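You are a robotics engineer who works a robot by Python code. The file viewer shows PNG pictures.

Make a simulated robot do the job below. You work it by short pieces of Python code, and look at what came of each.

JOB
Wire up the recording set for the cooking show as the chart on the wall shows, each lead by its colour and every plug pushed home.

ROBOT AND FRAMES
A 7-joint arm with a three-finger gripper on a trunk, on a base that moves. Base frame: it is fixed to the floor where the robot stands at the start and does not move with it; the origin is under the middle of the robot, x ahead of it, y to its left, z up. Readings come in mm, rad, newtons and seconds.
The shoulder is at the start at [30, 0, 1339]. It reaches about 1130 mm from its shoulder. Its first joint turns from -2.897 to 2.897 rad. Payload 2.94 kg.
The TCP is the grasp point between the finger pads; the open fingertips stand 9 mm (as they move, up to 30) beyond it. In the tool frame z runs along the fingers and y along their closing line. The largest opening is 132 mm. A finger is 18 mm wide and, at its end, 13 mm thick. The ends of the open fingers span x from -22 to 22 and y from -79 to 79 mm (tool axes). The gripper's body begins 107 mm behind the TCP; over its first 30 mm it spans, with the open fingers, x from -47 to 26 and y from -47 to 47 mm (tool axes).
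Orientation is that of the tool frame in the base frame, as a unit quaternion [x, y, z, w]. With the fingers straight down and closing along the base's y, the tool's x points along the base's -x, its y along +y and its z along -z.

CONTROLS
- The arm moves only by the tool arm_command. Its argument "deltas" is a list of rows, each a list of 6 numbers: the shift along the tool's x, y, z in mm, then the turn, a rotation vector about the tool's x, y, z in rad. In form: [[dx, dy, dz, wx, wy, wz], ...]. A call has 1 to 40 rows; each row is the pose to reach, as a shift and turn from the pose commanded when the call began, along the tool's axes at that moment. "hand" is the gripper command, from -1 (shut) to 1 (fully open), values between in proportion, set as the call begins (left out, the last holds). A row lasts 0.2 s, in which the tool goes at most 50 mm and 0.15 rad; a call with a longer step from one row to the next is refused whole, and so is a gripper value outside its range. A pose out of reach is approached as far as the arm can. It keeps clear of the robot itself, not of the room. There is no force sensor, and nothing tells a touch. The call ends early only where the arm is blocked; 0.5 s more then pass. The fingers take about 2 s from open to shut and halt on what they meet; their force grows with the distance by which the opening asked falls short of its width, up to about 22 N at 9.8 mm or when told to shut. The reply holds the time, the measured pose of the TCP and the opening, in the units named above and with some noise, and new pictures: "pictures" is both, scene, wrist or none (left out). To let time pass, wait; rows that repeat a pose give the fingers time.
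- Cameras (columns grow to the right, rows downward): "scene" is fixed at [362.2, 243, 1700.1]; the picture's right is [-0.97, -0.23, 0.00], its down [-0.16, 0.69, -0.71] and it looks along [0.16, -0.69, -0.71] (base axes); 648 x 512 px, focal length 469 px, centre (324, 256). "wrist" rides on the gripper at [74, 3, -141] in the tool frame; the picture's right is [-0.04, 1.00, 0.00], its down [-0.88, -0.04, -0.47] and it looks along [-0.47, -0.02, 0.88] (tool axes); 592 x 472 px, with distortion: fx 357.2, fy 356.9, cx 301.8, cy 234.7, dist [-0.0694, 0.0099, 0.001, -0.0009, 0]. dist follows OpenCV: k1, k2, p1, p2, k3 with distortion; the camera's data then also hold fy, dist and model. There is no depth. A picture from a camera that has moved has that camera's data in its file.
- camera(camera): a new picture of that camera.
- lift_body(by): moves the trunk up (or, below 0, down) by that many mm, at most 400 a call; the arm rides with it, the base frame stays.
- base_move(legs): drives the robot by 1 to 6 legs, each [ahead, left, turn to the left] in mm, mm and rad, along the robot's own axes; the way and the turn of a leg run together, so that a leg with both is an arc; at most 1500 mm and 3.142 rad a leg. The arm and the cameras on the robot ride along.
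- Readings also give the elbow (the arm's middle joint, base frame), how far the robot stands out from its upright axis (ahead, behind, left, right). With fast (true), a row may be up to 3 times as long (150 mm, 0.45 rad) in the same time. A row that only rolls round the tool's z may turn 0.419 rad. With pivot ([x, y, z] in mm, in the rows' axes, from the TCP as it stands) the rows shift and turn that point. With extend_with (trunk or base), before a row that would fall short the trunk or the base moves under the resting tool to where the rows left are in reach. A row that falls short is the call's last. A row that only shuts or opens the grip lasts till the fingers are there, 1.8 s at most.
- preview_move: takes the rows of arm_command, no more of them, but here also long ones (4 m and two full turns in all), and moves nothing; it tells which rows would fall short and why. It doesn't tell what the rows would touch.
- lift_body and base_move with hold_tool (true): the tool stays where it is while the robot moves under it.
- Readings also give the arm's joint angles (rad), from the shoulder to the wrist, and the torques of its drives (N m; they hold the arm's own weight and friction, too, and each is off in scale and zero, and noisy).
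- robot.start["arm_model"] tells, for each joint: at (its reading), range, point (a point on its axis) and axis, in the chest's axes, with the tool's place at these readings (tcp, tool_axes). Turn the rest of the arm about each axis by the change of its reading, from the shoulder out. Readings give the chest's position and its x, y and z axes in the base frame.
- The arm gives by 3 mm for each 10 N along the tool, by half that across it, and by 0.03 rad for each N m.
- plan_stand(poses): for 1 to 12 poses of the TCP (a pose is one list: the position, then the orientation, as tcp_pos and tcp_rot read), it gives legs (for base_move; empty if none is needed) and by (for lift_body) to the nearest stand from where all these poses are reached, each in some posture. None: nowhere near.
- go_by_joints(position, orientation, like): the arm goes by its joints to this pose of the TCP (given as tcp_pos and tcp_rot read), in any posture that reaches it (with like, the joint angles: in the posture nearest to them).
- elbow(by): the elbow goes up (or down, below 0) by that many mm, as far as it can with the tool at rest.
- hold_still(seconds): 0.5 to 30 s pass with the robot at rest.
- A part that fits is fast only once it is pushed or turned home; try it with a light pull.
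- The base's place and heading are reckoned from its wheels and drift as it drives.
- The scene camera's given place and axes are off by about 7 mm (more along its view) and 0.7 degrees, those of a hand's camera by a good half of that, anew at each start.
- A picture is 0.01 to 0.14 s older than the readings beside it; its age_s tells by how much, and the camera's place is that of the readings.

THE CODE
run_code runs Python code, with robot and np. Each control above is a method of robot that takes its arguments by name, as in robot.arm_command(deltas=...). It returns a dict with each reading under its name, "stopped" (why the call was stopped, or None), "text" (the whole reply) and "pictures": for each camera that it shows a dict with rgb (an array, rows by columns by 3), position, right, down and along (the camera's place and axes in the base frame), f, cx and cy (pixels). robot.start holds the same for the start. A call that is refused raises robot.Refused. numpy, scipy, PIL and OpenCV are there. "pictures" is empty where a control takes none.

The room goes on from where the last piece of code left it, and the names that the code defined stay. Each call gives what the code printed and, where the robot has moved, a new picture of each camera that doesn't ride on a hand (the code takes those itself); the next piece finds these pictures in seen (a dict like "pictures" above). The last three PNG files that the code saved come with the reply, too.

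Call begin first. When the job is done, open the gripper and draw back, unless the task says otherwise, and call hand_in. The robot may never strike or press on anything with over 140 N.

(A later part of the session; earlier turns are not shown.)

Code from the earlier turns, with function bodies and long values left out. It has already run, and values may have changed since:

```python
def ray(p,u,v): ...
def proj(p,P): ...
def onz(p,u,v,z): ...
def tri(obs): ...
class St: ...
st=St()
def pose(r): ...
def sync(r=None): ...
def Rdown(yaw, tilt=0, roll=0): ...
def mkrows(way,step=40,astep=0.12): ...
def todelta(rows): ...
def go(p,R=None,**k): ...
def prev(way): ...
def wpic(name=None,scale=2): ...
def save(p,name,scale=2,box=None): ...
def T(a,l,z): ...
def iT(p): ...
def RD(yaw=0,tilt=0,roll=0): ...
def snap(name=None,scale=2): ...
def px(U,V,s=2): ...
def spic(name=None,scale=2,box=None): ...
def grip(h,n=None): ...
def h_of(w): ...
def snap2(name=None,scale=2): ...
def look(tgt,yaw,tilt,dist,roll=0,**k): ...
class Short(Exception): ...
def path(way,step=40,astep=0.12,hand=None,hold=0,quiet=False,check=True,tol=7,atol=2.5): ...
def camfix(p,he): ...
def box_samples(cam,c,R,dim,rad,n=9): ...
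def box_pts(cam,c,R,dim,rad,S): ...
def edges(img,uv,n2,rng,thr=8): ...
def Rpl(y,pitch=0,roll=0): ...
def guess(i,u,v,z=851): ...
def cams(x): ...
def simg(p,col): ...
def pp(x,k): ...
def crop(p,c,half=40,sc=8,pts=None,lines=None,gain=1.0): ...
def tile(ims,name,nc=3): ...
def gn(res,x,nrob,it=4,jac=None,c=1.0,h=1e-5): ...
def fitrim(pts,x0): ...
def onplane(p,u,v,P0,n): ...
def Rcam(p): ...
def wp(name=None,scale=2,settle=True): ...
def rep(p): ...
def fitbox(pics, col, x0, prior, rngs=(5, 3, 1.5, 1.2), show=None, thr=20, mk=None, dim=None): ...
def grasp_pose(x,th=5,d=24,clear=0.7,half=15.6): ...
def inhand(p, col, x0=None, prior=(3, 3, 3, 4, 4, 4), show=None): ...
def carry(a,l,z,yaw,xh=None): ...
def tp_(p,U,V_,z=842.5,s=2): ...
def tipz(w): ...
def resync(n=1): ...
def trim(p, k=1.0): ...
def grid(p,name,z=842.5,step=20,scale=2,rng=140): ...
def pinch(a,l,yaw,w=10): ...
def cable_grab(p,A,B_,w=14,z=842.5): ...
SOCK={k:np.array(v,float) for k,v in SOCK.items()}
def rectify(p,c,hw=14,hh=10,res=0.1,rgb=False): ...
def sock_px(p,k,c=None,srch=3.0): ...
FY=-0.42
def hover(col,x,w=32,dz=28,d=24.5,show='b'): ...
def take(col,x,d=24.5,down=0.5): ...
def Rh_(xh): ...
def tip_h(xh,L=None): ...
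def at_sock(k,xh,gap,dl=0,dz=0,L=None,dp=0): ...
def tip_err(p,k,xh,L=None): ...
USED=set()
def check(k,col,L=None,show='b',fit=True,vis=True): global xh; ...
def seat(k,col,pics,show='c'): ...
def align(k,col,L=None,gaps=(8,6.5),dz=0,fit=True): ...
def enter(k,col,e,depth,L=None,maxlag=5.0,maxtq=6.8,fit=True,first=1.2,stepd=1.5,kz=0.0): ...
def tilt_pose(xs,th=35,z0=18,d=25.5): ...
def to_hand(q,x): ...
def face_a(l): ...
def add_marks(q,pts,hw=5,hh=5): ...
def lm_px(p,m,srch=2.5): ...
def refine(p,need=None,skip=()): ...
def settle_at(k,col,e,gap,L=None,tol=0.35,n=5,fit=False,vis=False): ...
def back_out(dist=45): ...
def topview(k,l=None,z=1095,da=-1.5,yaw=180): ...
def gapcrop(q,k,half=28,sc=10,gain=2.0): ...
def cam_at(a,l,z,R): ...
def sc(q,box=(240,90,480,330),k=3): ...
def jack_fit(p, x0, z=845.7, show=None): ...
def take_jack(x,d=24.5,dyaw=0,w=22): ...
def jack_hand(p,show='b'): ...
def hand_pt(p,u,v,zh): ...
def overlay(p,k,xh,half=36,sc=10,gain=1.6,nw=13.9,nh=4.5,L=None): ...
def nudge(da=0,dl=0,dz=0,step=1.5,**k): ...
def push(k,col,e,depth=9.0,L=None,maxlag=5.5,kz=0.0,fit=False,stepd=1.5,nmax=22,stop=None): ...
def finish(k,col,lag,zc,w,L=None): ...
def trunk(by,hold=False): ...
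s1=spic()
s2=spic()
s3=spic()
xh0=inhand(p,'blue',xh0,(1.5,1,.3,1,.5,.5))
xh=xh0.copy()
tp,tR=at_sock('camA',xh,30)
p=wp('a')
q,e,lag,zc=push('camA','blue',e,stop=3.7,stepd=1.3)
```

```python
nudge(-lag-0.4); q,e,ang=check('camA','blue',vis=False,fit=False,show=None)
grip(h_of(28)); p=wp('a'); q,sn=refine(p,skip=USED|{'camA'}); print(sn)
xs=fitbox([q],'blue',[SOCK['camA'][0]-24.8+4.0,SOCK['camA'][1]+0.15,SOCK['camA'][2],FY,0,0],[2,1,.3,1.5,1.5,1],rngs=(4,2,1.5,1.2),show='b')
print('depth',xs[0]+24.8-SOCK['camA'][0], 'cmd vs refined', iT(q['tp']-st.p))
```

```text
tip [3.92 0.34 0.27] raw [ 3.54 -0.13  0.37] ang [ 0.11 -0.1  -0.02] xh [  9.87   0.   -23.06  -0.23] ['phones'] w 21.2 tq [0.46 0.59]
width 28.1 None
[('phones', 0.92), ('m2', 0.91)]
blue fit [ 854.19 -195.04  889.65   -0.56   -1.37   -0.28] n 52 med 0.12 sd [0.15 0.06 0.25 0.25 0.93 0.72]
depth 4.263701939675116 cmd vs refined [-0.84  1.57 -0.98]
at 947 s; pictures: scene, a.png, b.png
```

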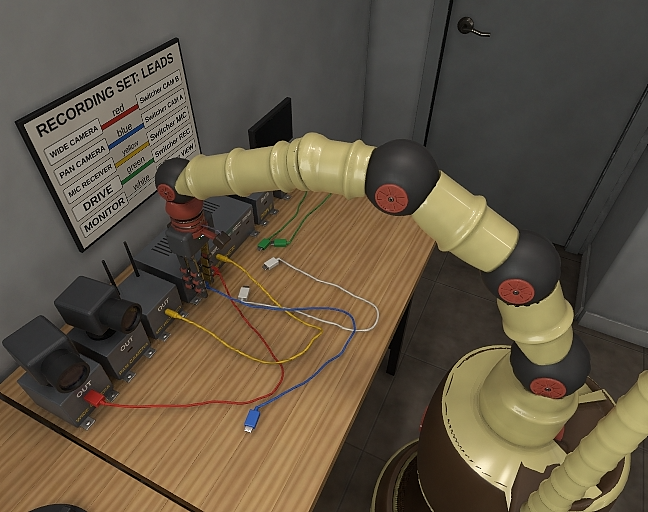

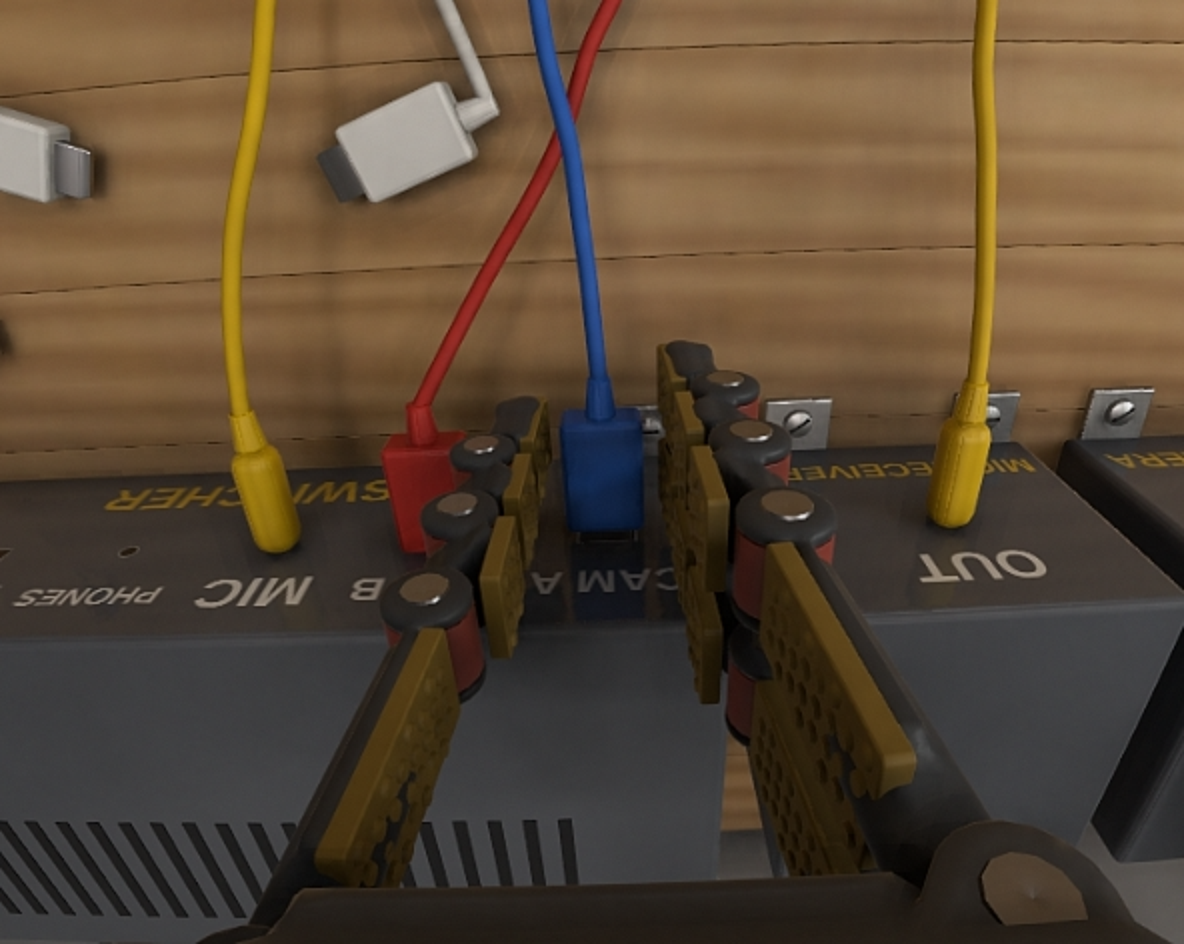

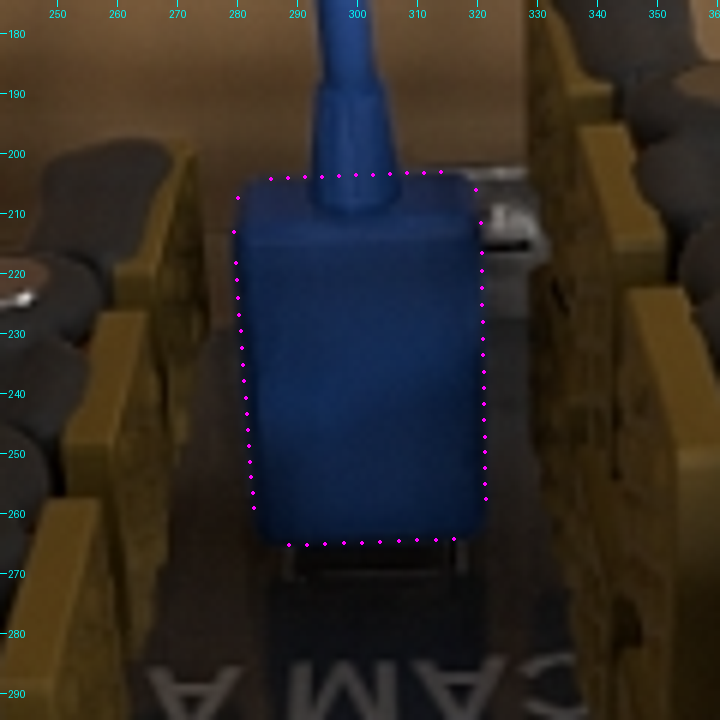

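```python
st.p=st.p+0.8*(q['tp']-st.p)
path([tilt_pose(xs,th,z0=23-5*th/35) for th in (0,7,14,21,28,35)],step=4,astep=0.05)
p=wp('a'); q,sn=refine(p,skip=USED|{'camA'}); print(sn)
x2=fitbox([q],'blue',xs,[1,1,.3,1,1,1],rngs=(4,2,1.5,1.2),show='b'); print(to_hand(q,x2), to_hand(q,xs))
```

```text
at [ 833.15 -195.09  904.2 ] err [-0.81 -0.2  -0.19] rot [0.1  0.2  0.05] w 28.1 q [-0.12  0.07  0.67  1.49 -0.22  0.32  0.31]
[('phones', 0.94), ('m2', 0.97)]
blue fit [ 853.71 -195.03  890.11   -0.58   -1.56   -0.3 ] n 41 med 0.21 sd [0.4  0.07 0.21 0.31 0.32 0.54]
[  8.07  -0.04 -23.17  -0.24  33.21  -0.51] [  8.2   -0.04 -23.82  -0.22  33.4   -0.48]
at 951 s; pictures: scene, a.png, b.png
```

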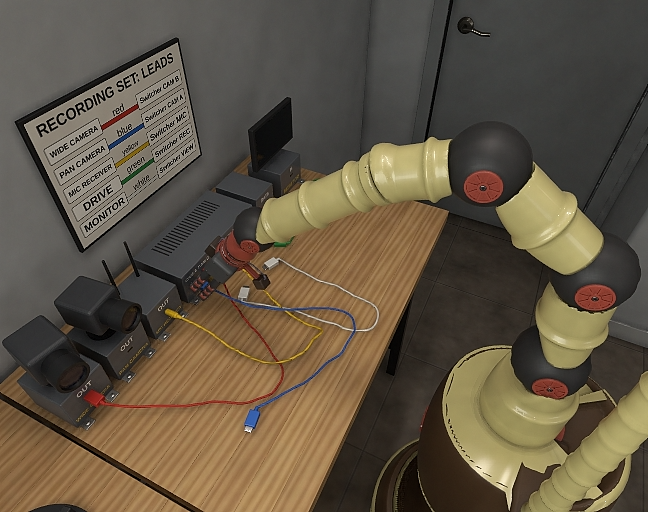

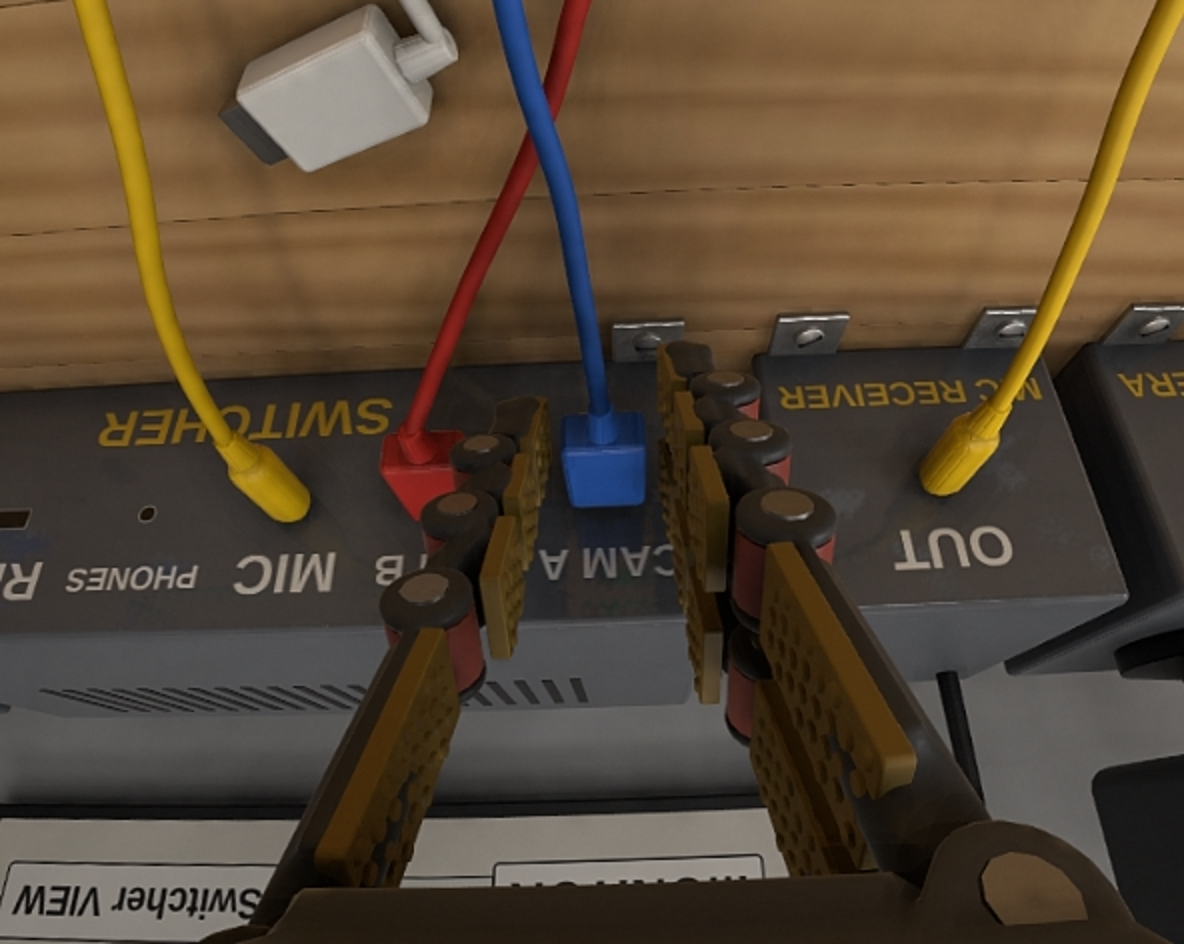

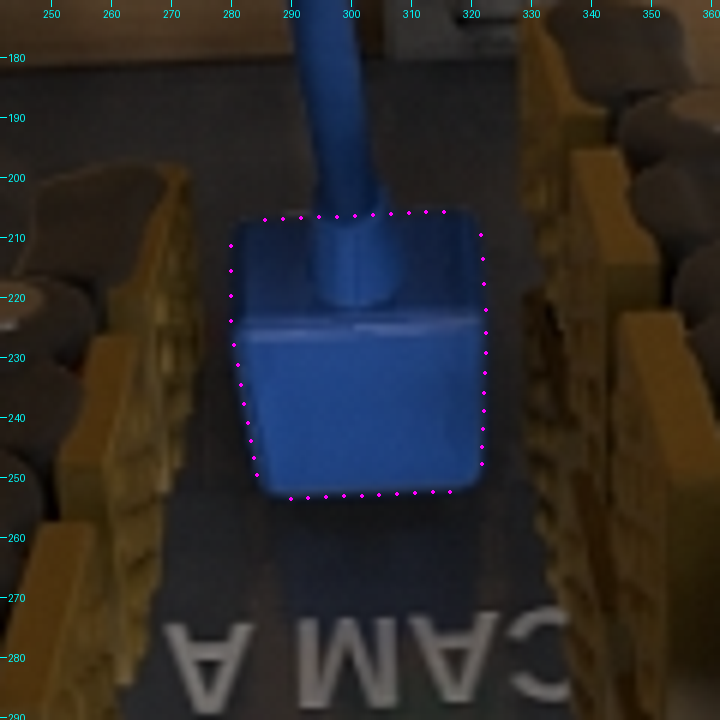

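```python
grip(-1); p=wp(); q,sn=refine(p,skip=USED|{'camA'}); print(sn,p['tq'])
xs2=np.r_[xs[:2],889.6,xs[3],-0.5,xs[5]]
x2=fitbox([q],'blue',xs2,[.5,1,.2,1,.5,1],rngs=(4,2,1.5,1.2)); print(to_hand(q,x2), to_hand(q,xs2))
xh=to_hand(q,x2); im0=crop(q,(302,240),45,6,gain=1.6)
for i in range(5):
    nudge(-2); q,e,ang=check('camA','blue',vis=False,fit=False,show=None)
nudge(-12,step=3); q,e,ang=check('camA','blue',fit=False,show='b')
tile([im0,crop(q,(302,240),45,6,gain=1.6)],'c')
print(inhand(q,'blue',xh,(1,1,1,1,1,1)))
```

```text
width 21.0 None
[('phones', 0.91), ('m2', 0.96)] [  1.44 -12.91 -22.58 -17.92   0.42  -1.62  -0.51]
blue fit [ 854.08 -194.41  889.95   -1.74   -1.14   -0.34] n 40 med 0.18 sd [0.28 0.07 0.15 0.34 0.27 0.55]
[  8.11  -0.01 -23.44  -1.69  33.55  -1.32] [  8.    -0.64 -23.78  -0.28  34.2   -0.46]
  tip [4.   0.02 0.87] raw [3.3  0.34 1.11] ang [-1.3  -1.28 -0.29] xh [  8.11  -0.01 -23.44  -1.69] ['phones', 'm2'] w 21.0 tq [ 0.38 -0.44]
  tip [-0.2  -0.24  0.87] raw [-0.38 -0.33  1.33] ang [-1.39 -1.18 -0.36] xh [  8.11  -0.01 -23.44  -1.69] ['phones', 'm2'] w 21.0 tq [ 0.41 -1.83]
  tip [-1.84 -0.22  0.39] raw [-2.76 -1.17 -0.5 ] ang [-1.37 -1.14 -0.34] xh [  8.11  -0.01 -23.44  -1.69] ['phones', 'm2'] w 21.0 tq [ 0.35 -1.64]
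  tip [-3.64 -0.77  0.54] raw [-2.92 -1.33  0.73] ang [-1.38 -1.11 -0.34] xh [  8.11  -0.01 -23.44  -1.69] ['phones', 'm2'] w 21.0 tq [ 0.34 -1.7 ]
  tip [-5.65 -0.69  1.14] raw [-6.56 -1.1   1.27] ang [-1.39 -1.08 -0.35] xh [  8.11  -0.01 -23.44  -1.69] ['phones', 'REC', 'm2'] w 21.0 tq [ 0.24 -1.69]
  tip [-17.39  -0.5    0.89] raw [-17.54  -0.19   1.22] ang [-1.36 -1.21 -0.33] xh [  8.11  -0.01 -23.44  -1.69] ['camA', 'phones', 'REC', 'm2'] w 21.0 tq [ 0.37 -1.75]
blue fit [  7.39   0.04 -22.09  -1.62  34.45  -1.41] n 42 med 0.12 sd [0.28 0.06 0.53 0.33 0.34 0.59]
[  7.39   0.04 -22.09  -1.62  34.45  -1.41]
at 961 s; pictures: scene, b.png, c.png
```

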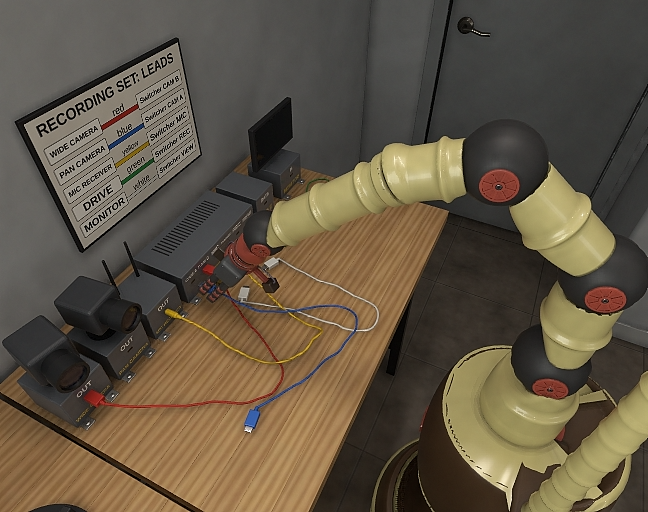

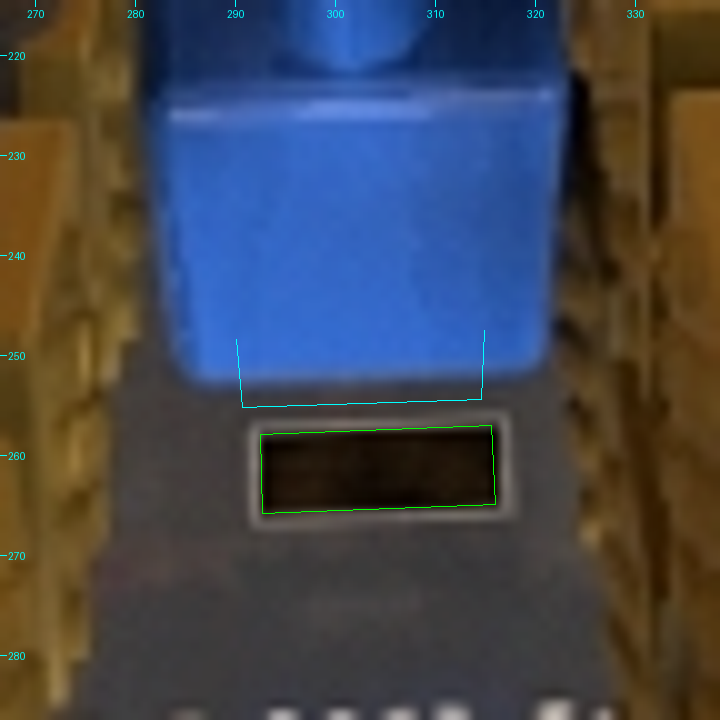

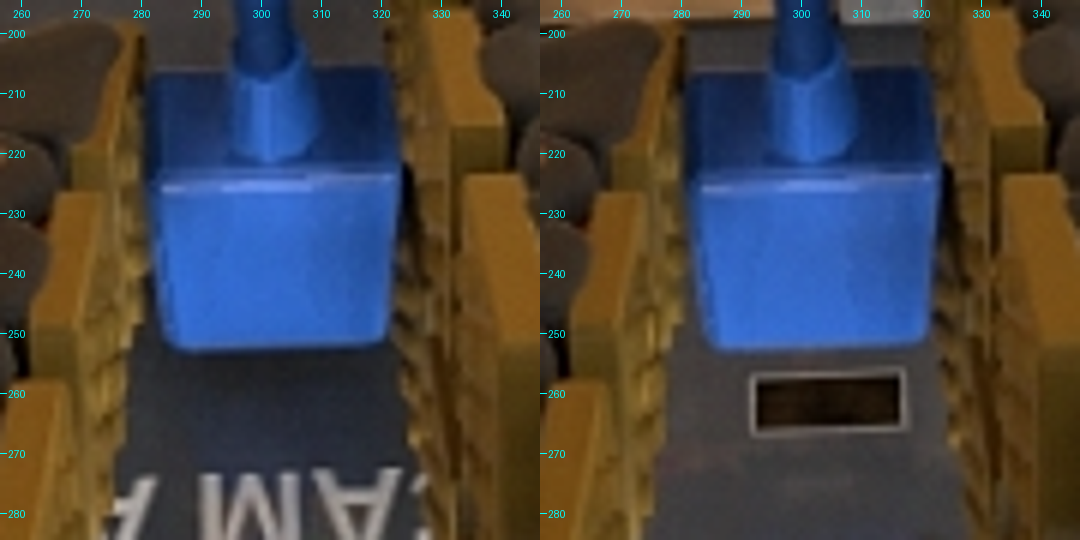

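```python
xh=np.array([8.0,0,-23.78,-1.45,34.3,-1.0]); xh0=xh.copy()
a1,R1=at_sock('camA',xh,60); a2,R2=at_sock('pan',xh,60)
path([(a1,R1),(a1+[0,0,45],R1),(a2+[0,0,45],R2),(a2,R2)],step=15)
go(*at_sock('pan',xh,30),step=8,quiet=True); p=wp('a'); rep(p)
q,e,ang=check('pan','blue',fit=False)
print(inhand(q,'blue',xh,(1,1,.3,1,1,1)))
```

```text
at [770.67   7.79 904.6 ] err [-0.92 -2.21 -0.22] rot [-0.03  0.2  -0.02] w 21.0 q [-0.5   0.03  0.75  1.42 -0.61  0.47  0.96]
tool [801.81   8.78 906.55] d [ 0.22 -1.    1.74] rot [-0.02  0.02 -0.1 ] w 21.0 tq [  0.54 -13.54 -23.76 -19.5   -0.04  -1.1   -0.51]
  tip [-30.26  -0.46   0.53] raw [-29.78  -1.09   1.7 ] ang [-0.09  0.06 -0.03] xh [  8.     0.   -23.78  -1.45] ['pan', 'm0', 'm1'] w 21.0 tq [-0.01 -1.23]
blue fit [  8.05  -0.03 -23.44  -1.41  33.92  -1.23] n 41 med 0.12 sd [0.15 0.06 0.27 0.34 0.29 0.6 ]
[  8.05  -0.03 -23.44  -1.41  33.92  -1.23]
at 968 s; pictures: scene, a.png, b.png
```

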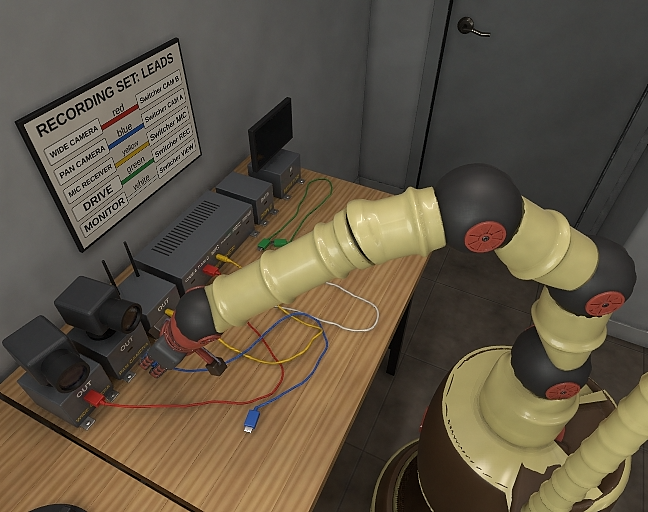

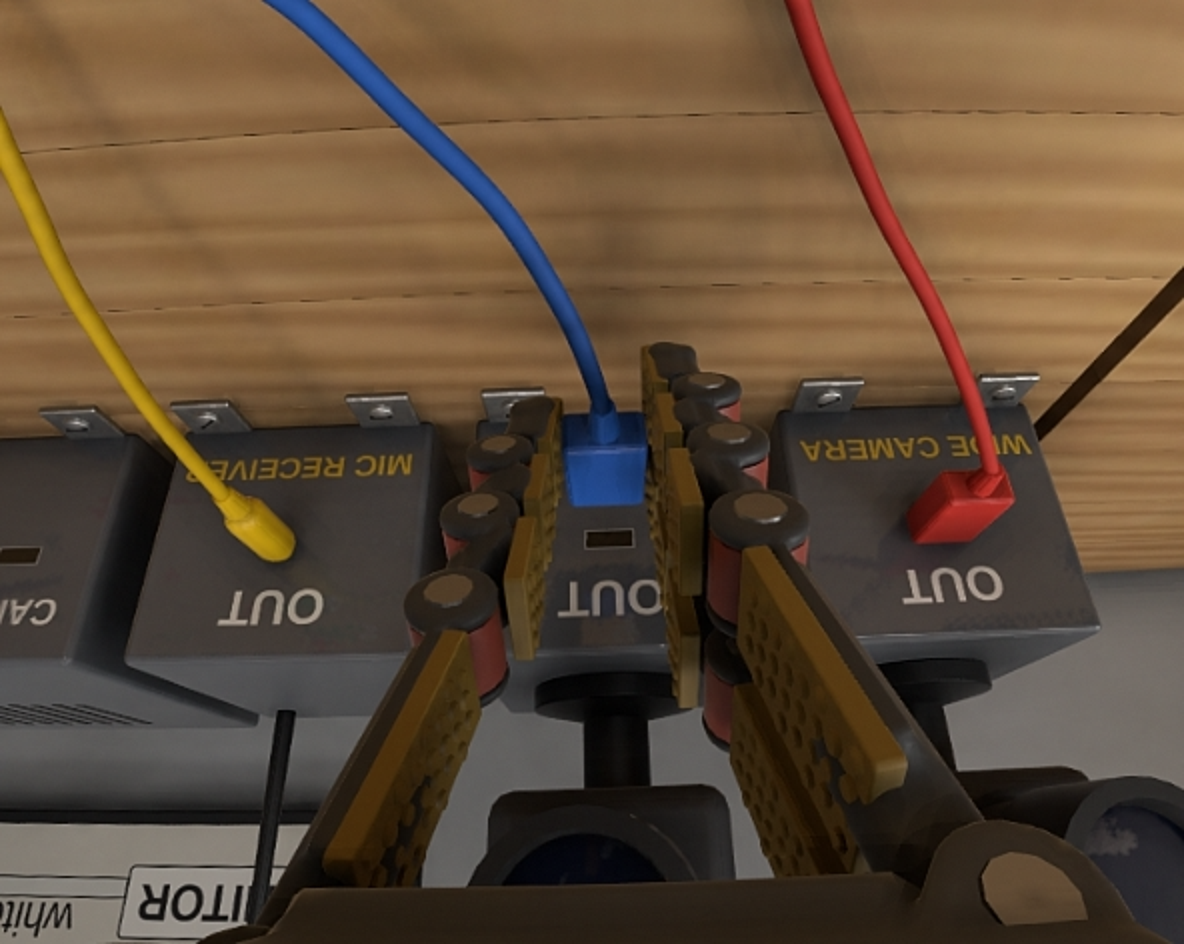

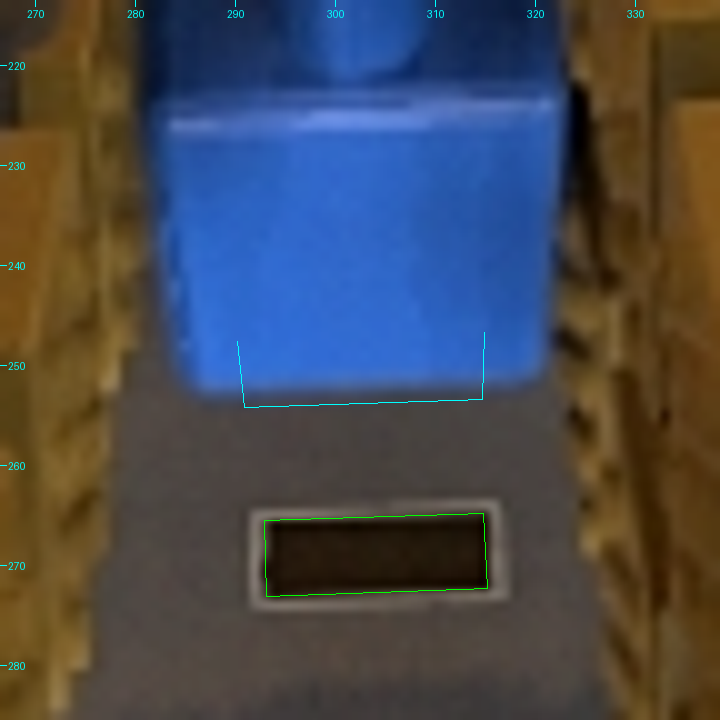

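```python
q,e=settle_at('pan','blue',e,16,vis=True)
q,e=settle_at('pan','blue',e,8,vis=False,n=2)
q,e=settle_at('pan','blue',e,2.5,vis=False)
s=spic(); sc(s,(60,260,260,440),4).save('c.png'); save(q,'a')
```

```text
tip [-15.62   0.26  -0.1 ] raw [-15.19   0.79   0.43] ang [-0.08  0.09 -0.05] xh [  8.     0.   -23.78  -1.45] ['pan', 'm0', 'm1'] w 21.0 tq [ 0.04 -1.19]
  tip [-8.21  0.23 -0.47] raw [-7.56  0.78 -0.43] ang [-0.12  0.1  -0.07] xh [  8.     0.   -23.78  -1.45] ['m0', 'm1'] w 21.0 tq [ 0.04 -1.17]
  tip [-8.28  0.21 -0.41] raw [-7.65  0.78 -0.43] ang [-0.11  0.1  -0.09] xh [  8.     0.   -23.78  -1.45] ['m0', 'm1'] w 21.0 tq [-0.12 -1.24]
  tip [-2.36  0.13  0.28] raw [-3.59  0.67  0.06] ang [-0.09  0.09 -0.05] xh [  8.     0.   -23.78  -1.45] ['m0', 'm1'] w 21.0 tq [ 0.1  -1.14]
at 974 s; pictures: scene, b.png, c.png, a.png
```

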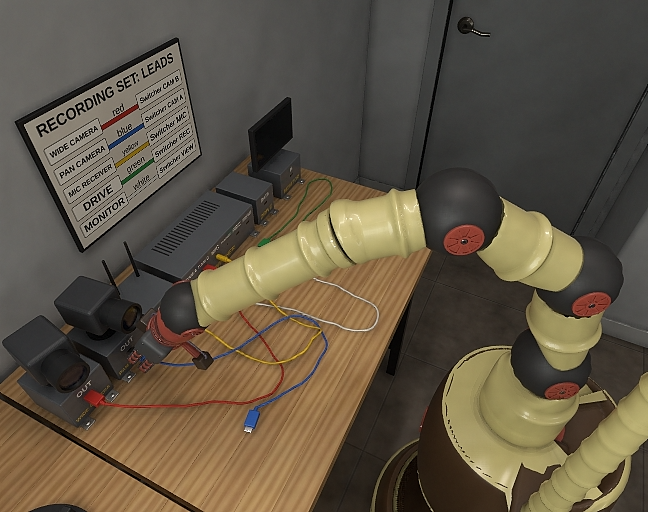

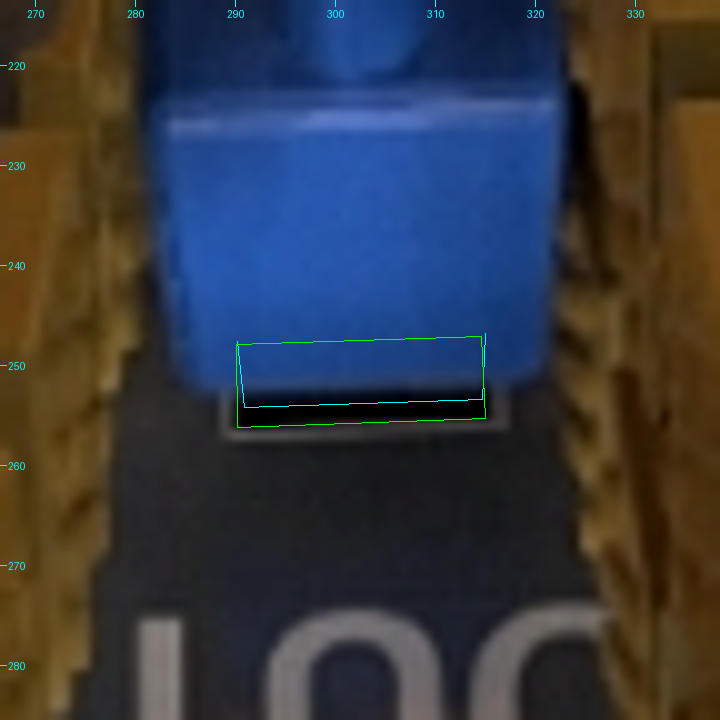

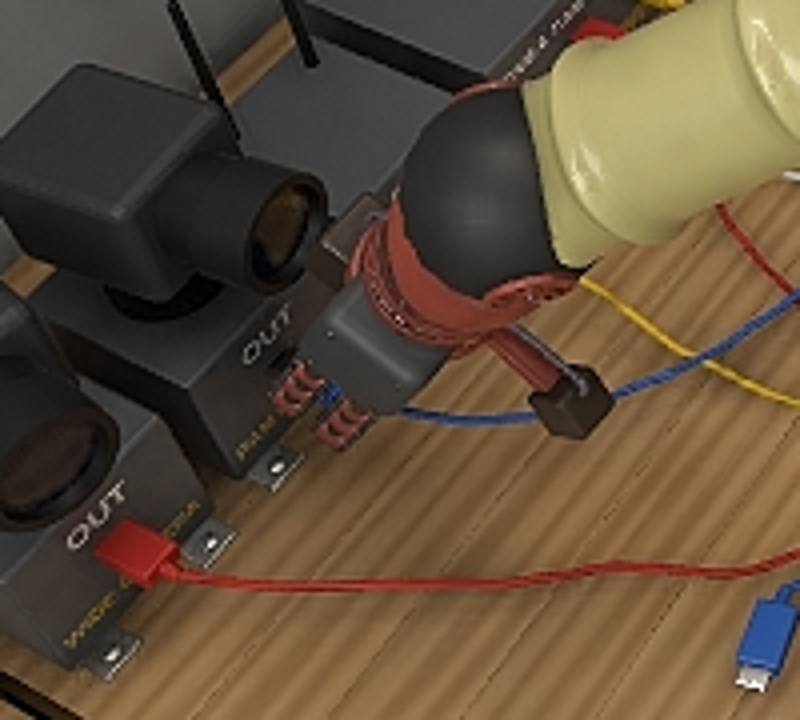

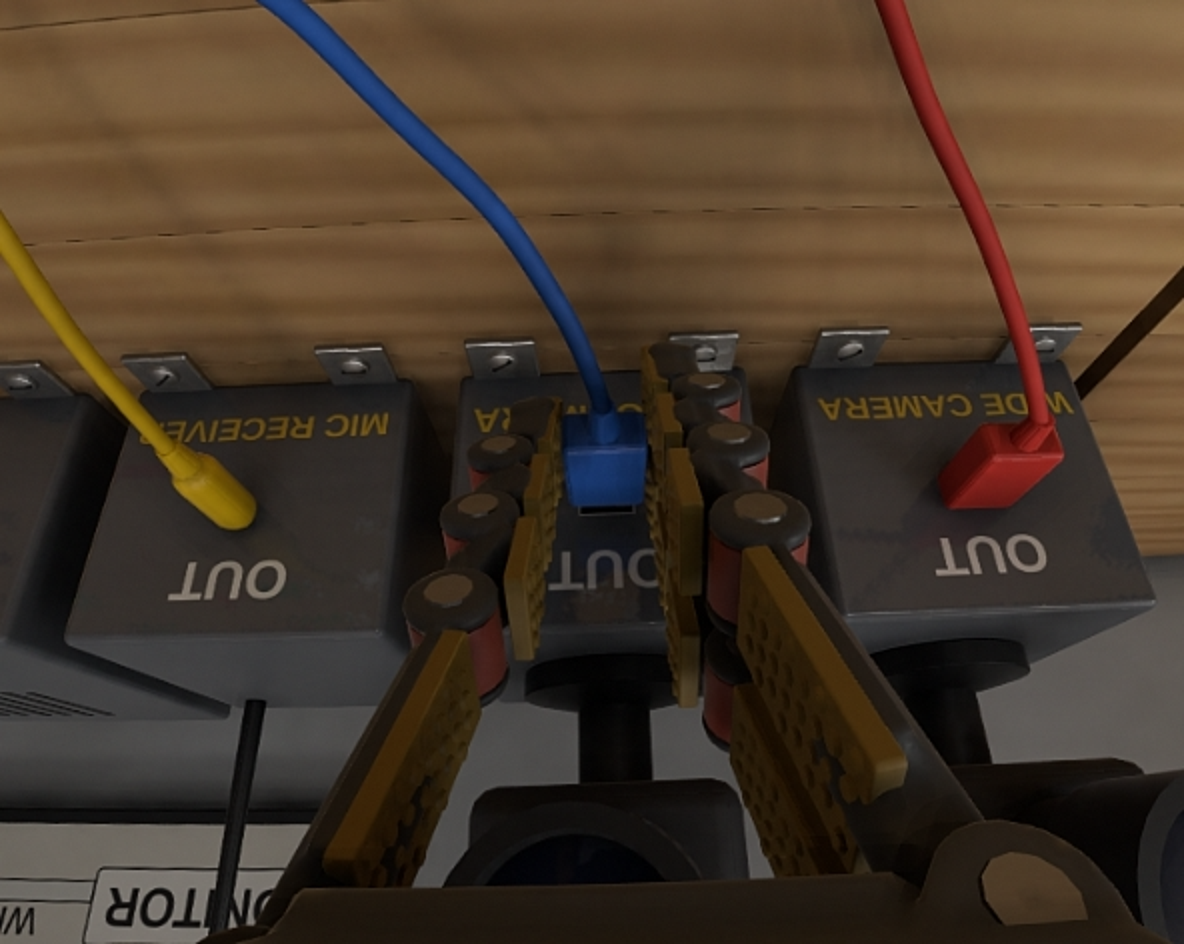

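```python
q,e,lag,zc=push('pan','blue',e,kz=0.25,maxlag=6.0)
```

```text
tip [-1.46  0.14  0.42] raw [-2.61  0.69  0.73] ang [-0.11  0.2   0.01] xh [  8.     0.   -23.78  -1.45] ['m0', 'm1'] w 21.0 tq [ 0.03 -1.06]
    lag 0.6
  tip [0.24 0.02 0.23] raw [-0.36 -0.07  0.02] ang [-0.12  0.13 -0.12] xh [  8.     0.   -23.78  -1.45] ['m0', 'm1'] w 21.0 tq [ 0.12 -1.5 ]
    lag 0.4
  tip [1.37 0.19 0.22] raw [0.89 0.71 0.23] ang [-0.17  0.14 -0.08] xh [  8.     0.   -23.78  -1.45] ['m0', 'm1'] w 21.0 tq [-0.14 -2.  ]
    lag 0.77
  tip [2.38 0.16 0.07] raw [3.13 0.16 0.93] ang [-0.05  0.32 -0.01] xh [  8.     0.   -23.78  -1.45] ['m0', 'm1'] w 21.0 tq [-0.17 -1.99]
    lag 1.26
  tip [2.81 0.03 0.18] raw [ 1.85  0.85 -0.42] ang [-0.07  0.33 -0.08] xh [  8.     0.   -23.78  -1.45] ['m0', 'm1'] w 21.0 tq [-0.39 -2.36]
    lag 2.33
  tip [3.5  0.01 0.15] raw [3.19 0.72 0.49] ang [-0.03  0.37 -0.11] xh [  8.     0.   -23.78  -1.45] ['m0', 'm1'] w 21.0 tq [-0.47 -2.82]
    lag 3.14
  tip [4.23 0.04 0.21] raw [ 4.44 -0.16  0.9 ] ang [-0.33  0.26 -0.22] xh [  8.     0.   -23.78  -1.45] ['m0', 'm1'] w 21.0 tq [-0.53 -3.41]
    lag 3.91
  tip [6.85 0.04 0.17] raw [ 6.3   0.4  -0.01] ang [-0.11  0.27 -0.15] xh [  8.     0.   -23.78  -1.45] ['m0', 'm1', 'm2'] w 21.0 tq [-0.48 -2.79]
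    lag 2.79
  tip [8.03 0.06 0.12] raw [7.7  0.05 0.84] ang [-0.04  0.27 -0.14] xh [  8.     0.   -23.78  -1.45] ['m0', 'm1', 'm2'] w 21.0 tq [-0.54 -3.03]
    lag 3.11
  tip [8.68 0.05 0.16] raw [ 8.32  0.3  -0.29] ang [-0.16  0.26 -0.22] xh [  8.     0.   -23.78  -1.45] ['m0', 'm1', 'm2'] w 21.0 tq [-0.54 -3.31]
    lag 3.96
  tip [8.72 0.06 0.1 ] raw [ 8.98 -0.08 -0.27] ang [-0.22  0.41 -0.12] xh [  8.     0.   -23.78  -1.45] ['m0', 'm1', 'm2'] w 21.0 tq [-0.82 -3.77]
    lag 5.42
bottomed
at 986 s; pictures: scene, b.png
```

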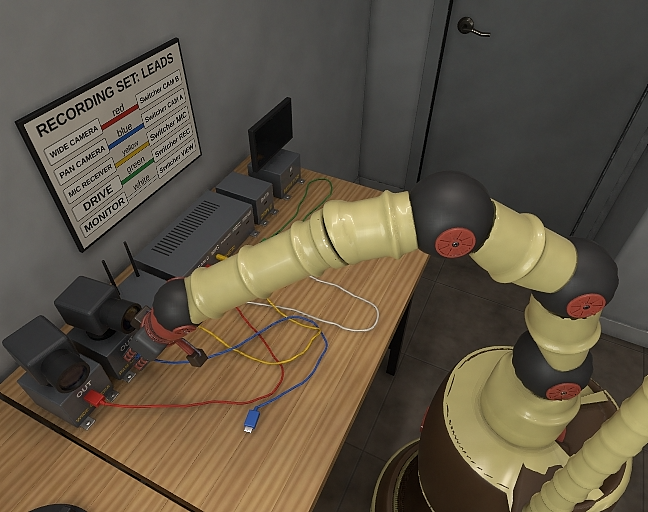

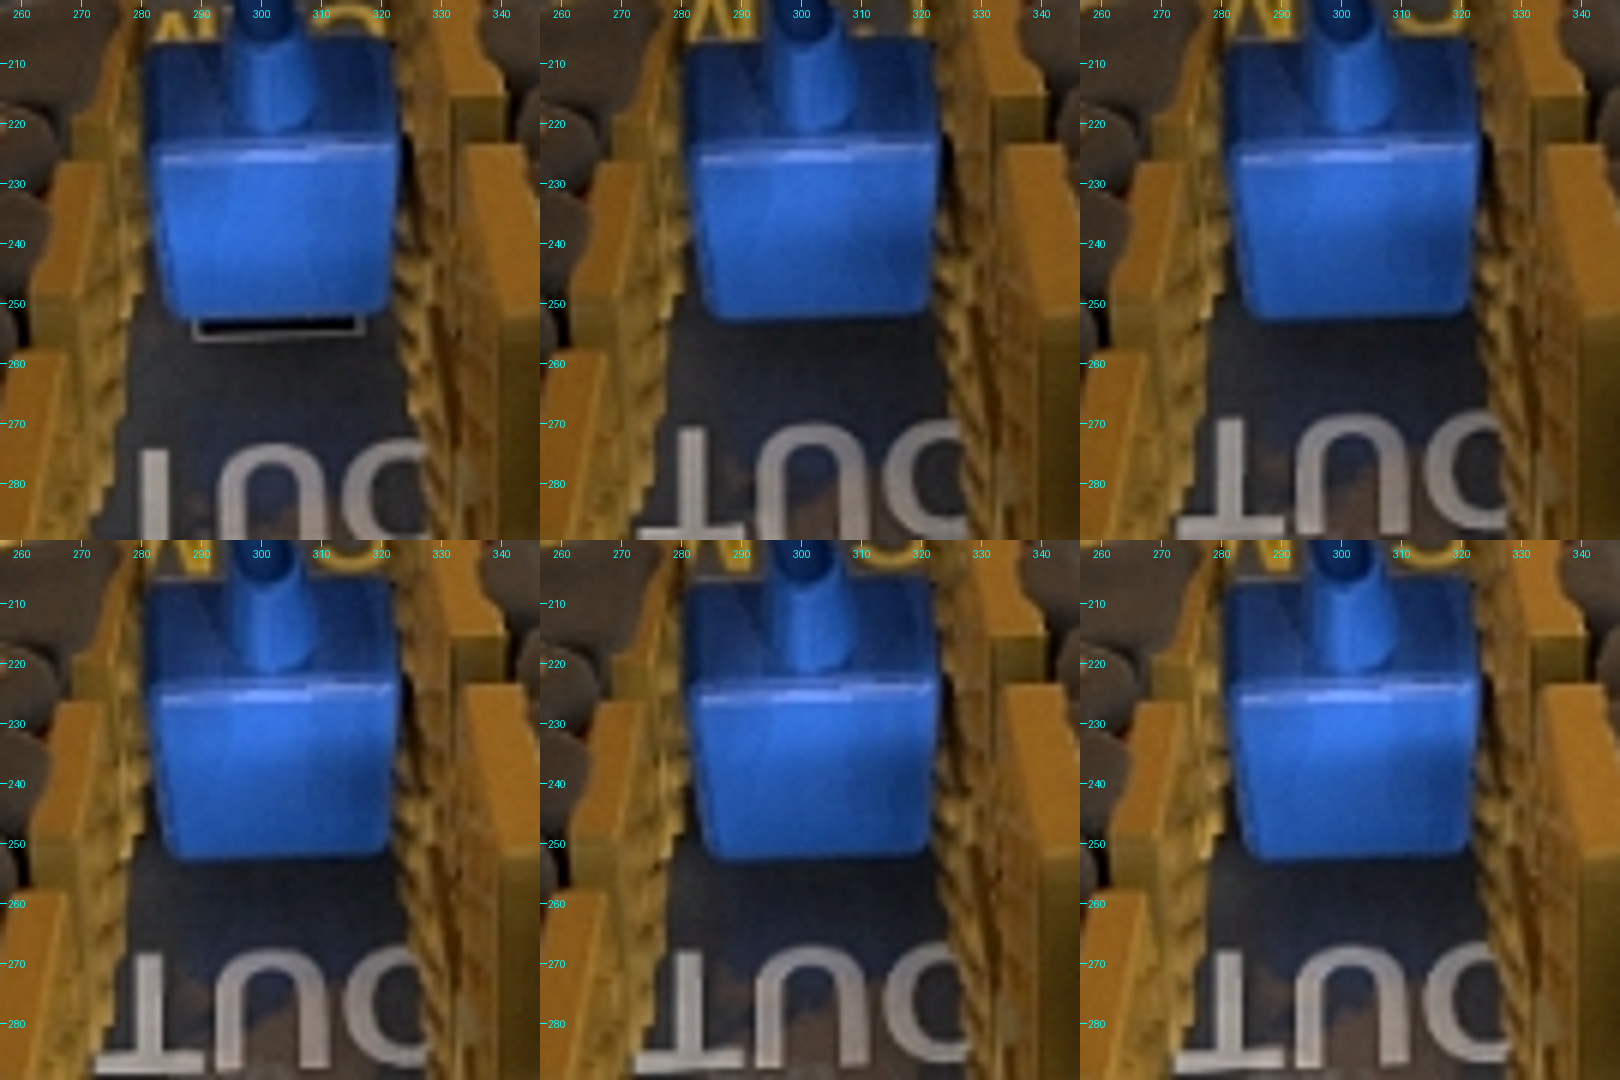

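```python
e=finish('pan','blue',lag,zc,29)
p=wp('a'); seat('pan','blue',[p])
go(st.p+T(-40,0,40),step=12,quiet=True)
go(T(680,20,1010),RD(0),step=20,quiet=True)
go(T(600,50,1000),RD(90),step=20,hand=h_of(32)); p=wp(); grid(p,'b',z=846)
```

```text
tip [8.84 0.04 0.12] raw [8.24 0.12 0.65] ang [-0.09  0.3  -0.09] xh [  8.     0.   -23.78  -1.45] ['m0', 'm1', 'm2'] w 21.0 tq [-0.16 -1.57]
  tip [8.78 0.05 0.14] raw [ 8.56 -0.62  0.56] ang [-0.24  0.13 -0.04] xh [  8.     0.   -23.78  -1.45] ['m0', 'm1', 'm2'] w 21.0 tq [ 0.15 -0.78]
width 29.3 None
blue fit [860.69  10.07 889.84  -0.32  -0.62  -0.04] n 36 med 0.37 sd [0.25 0.08 0.15 0.38 0.33 0.44]
pan gap body to face 0.11
at [598.91  49.43 999.3 ] err [-1.09 -0.57 -0.7 ] rot [-0.14  0.18 -0.06] w 32.1 q [-0.59  0.04  0.47  1.42 -0.    1.2  -0.98]
at 1000 s; pictures: scene, a.png, c.png, b.png
```

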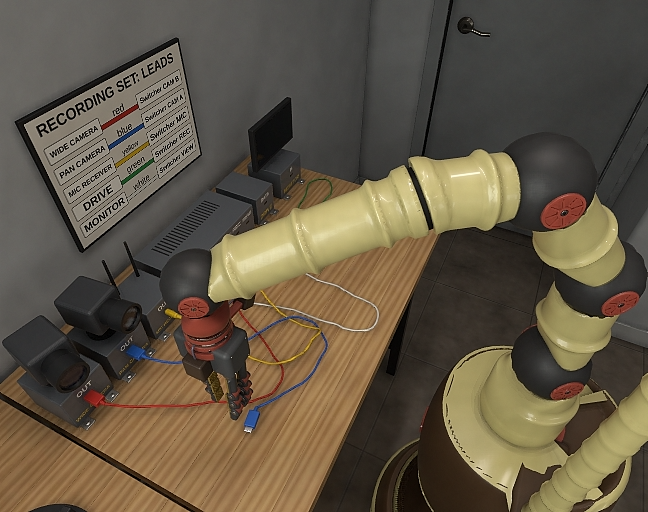

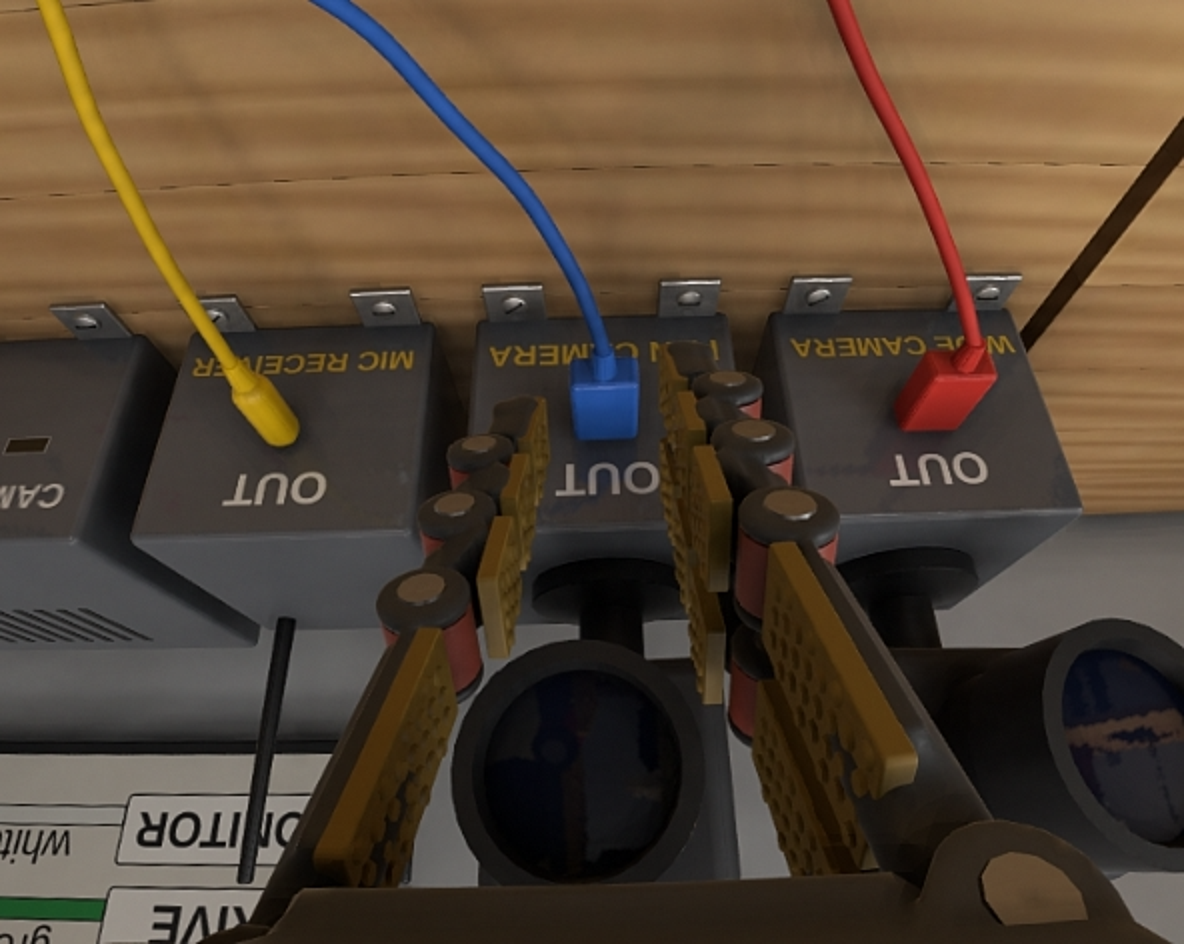

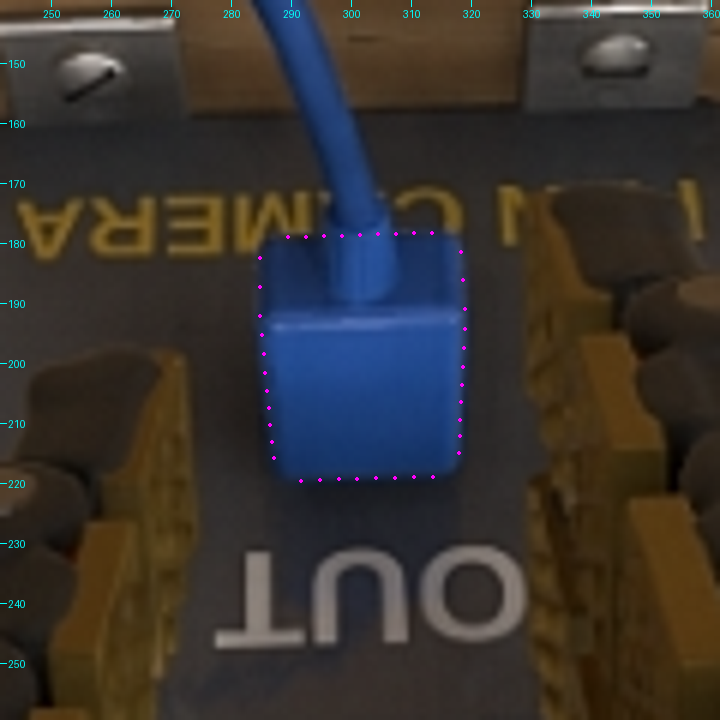

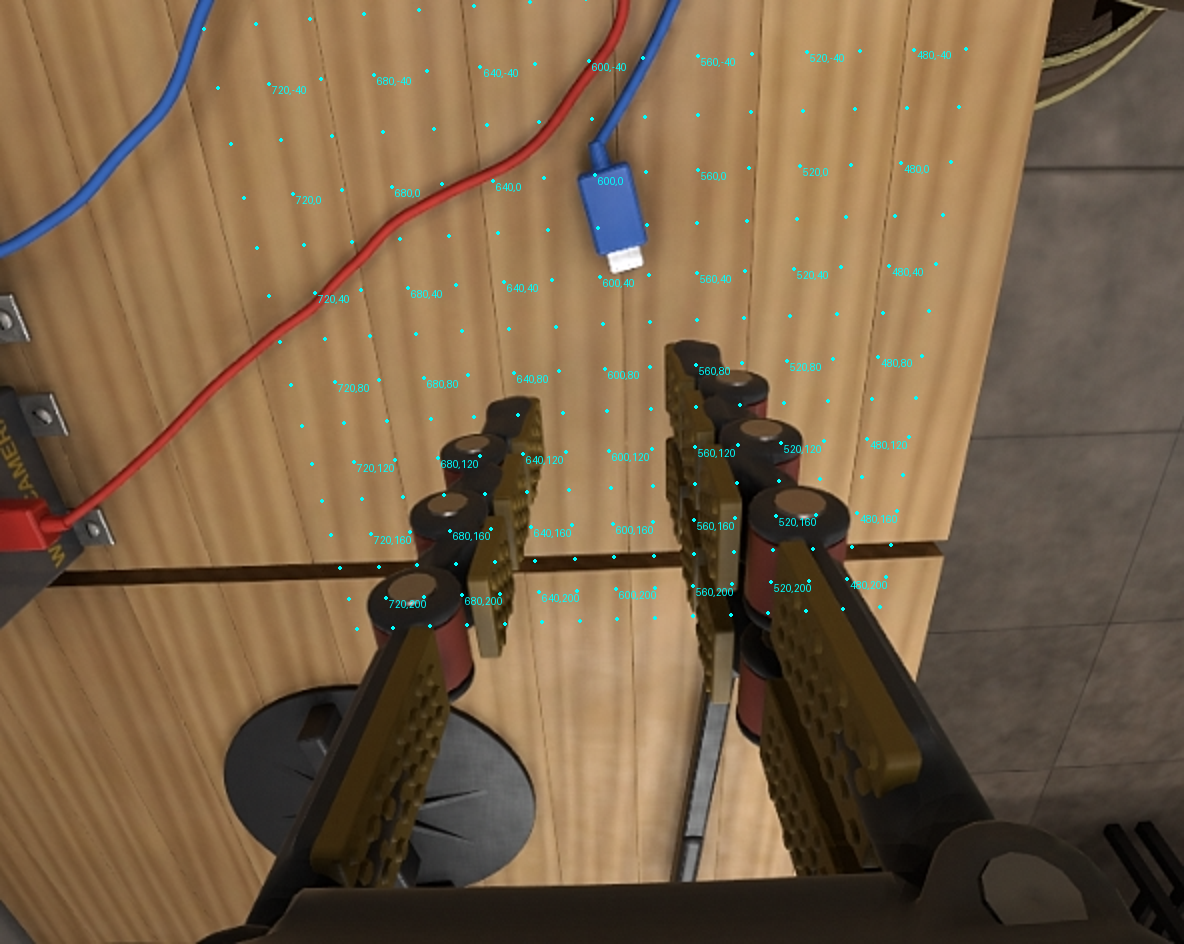

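```python
x=fitbox([p],'blue',[593,13,846,103,0,0],[8,8,.2,10,1,1],rngs=(9,5,3,1.5,1.2))
x,p=hover('blue',x)
```

```text
blue fit [593.59  13.13 846.03 102.35  -0.61  -0.12] n 36 med 0.26 sd [0.1  0.1  0.2  0.47 0.91 0.99]
tool [596.18   4.62 898.17] d [0.69 0.19 0.17] rot [-0.03  0.04 -0.11] w 32.1 tq [  1.02 -11.43 -21.36 -16.4    0.38   0.23  -0.56]
blue fit [594.94  12.53 846.12 102.3   -0.49  -0.2 ] n 46 med 0.23 sd [0.07 0.11 0.19 0.3  0.9  0.82]
at 1002 s; pictures: scene, a.png, b.png
```

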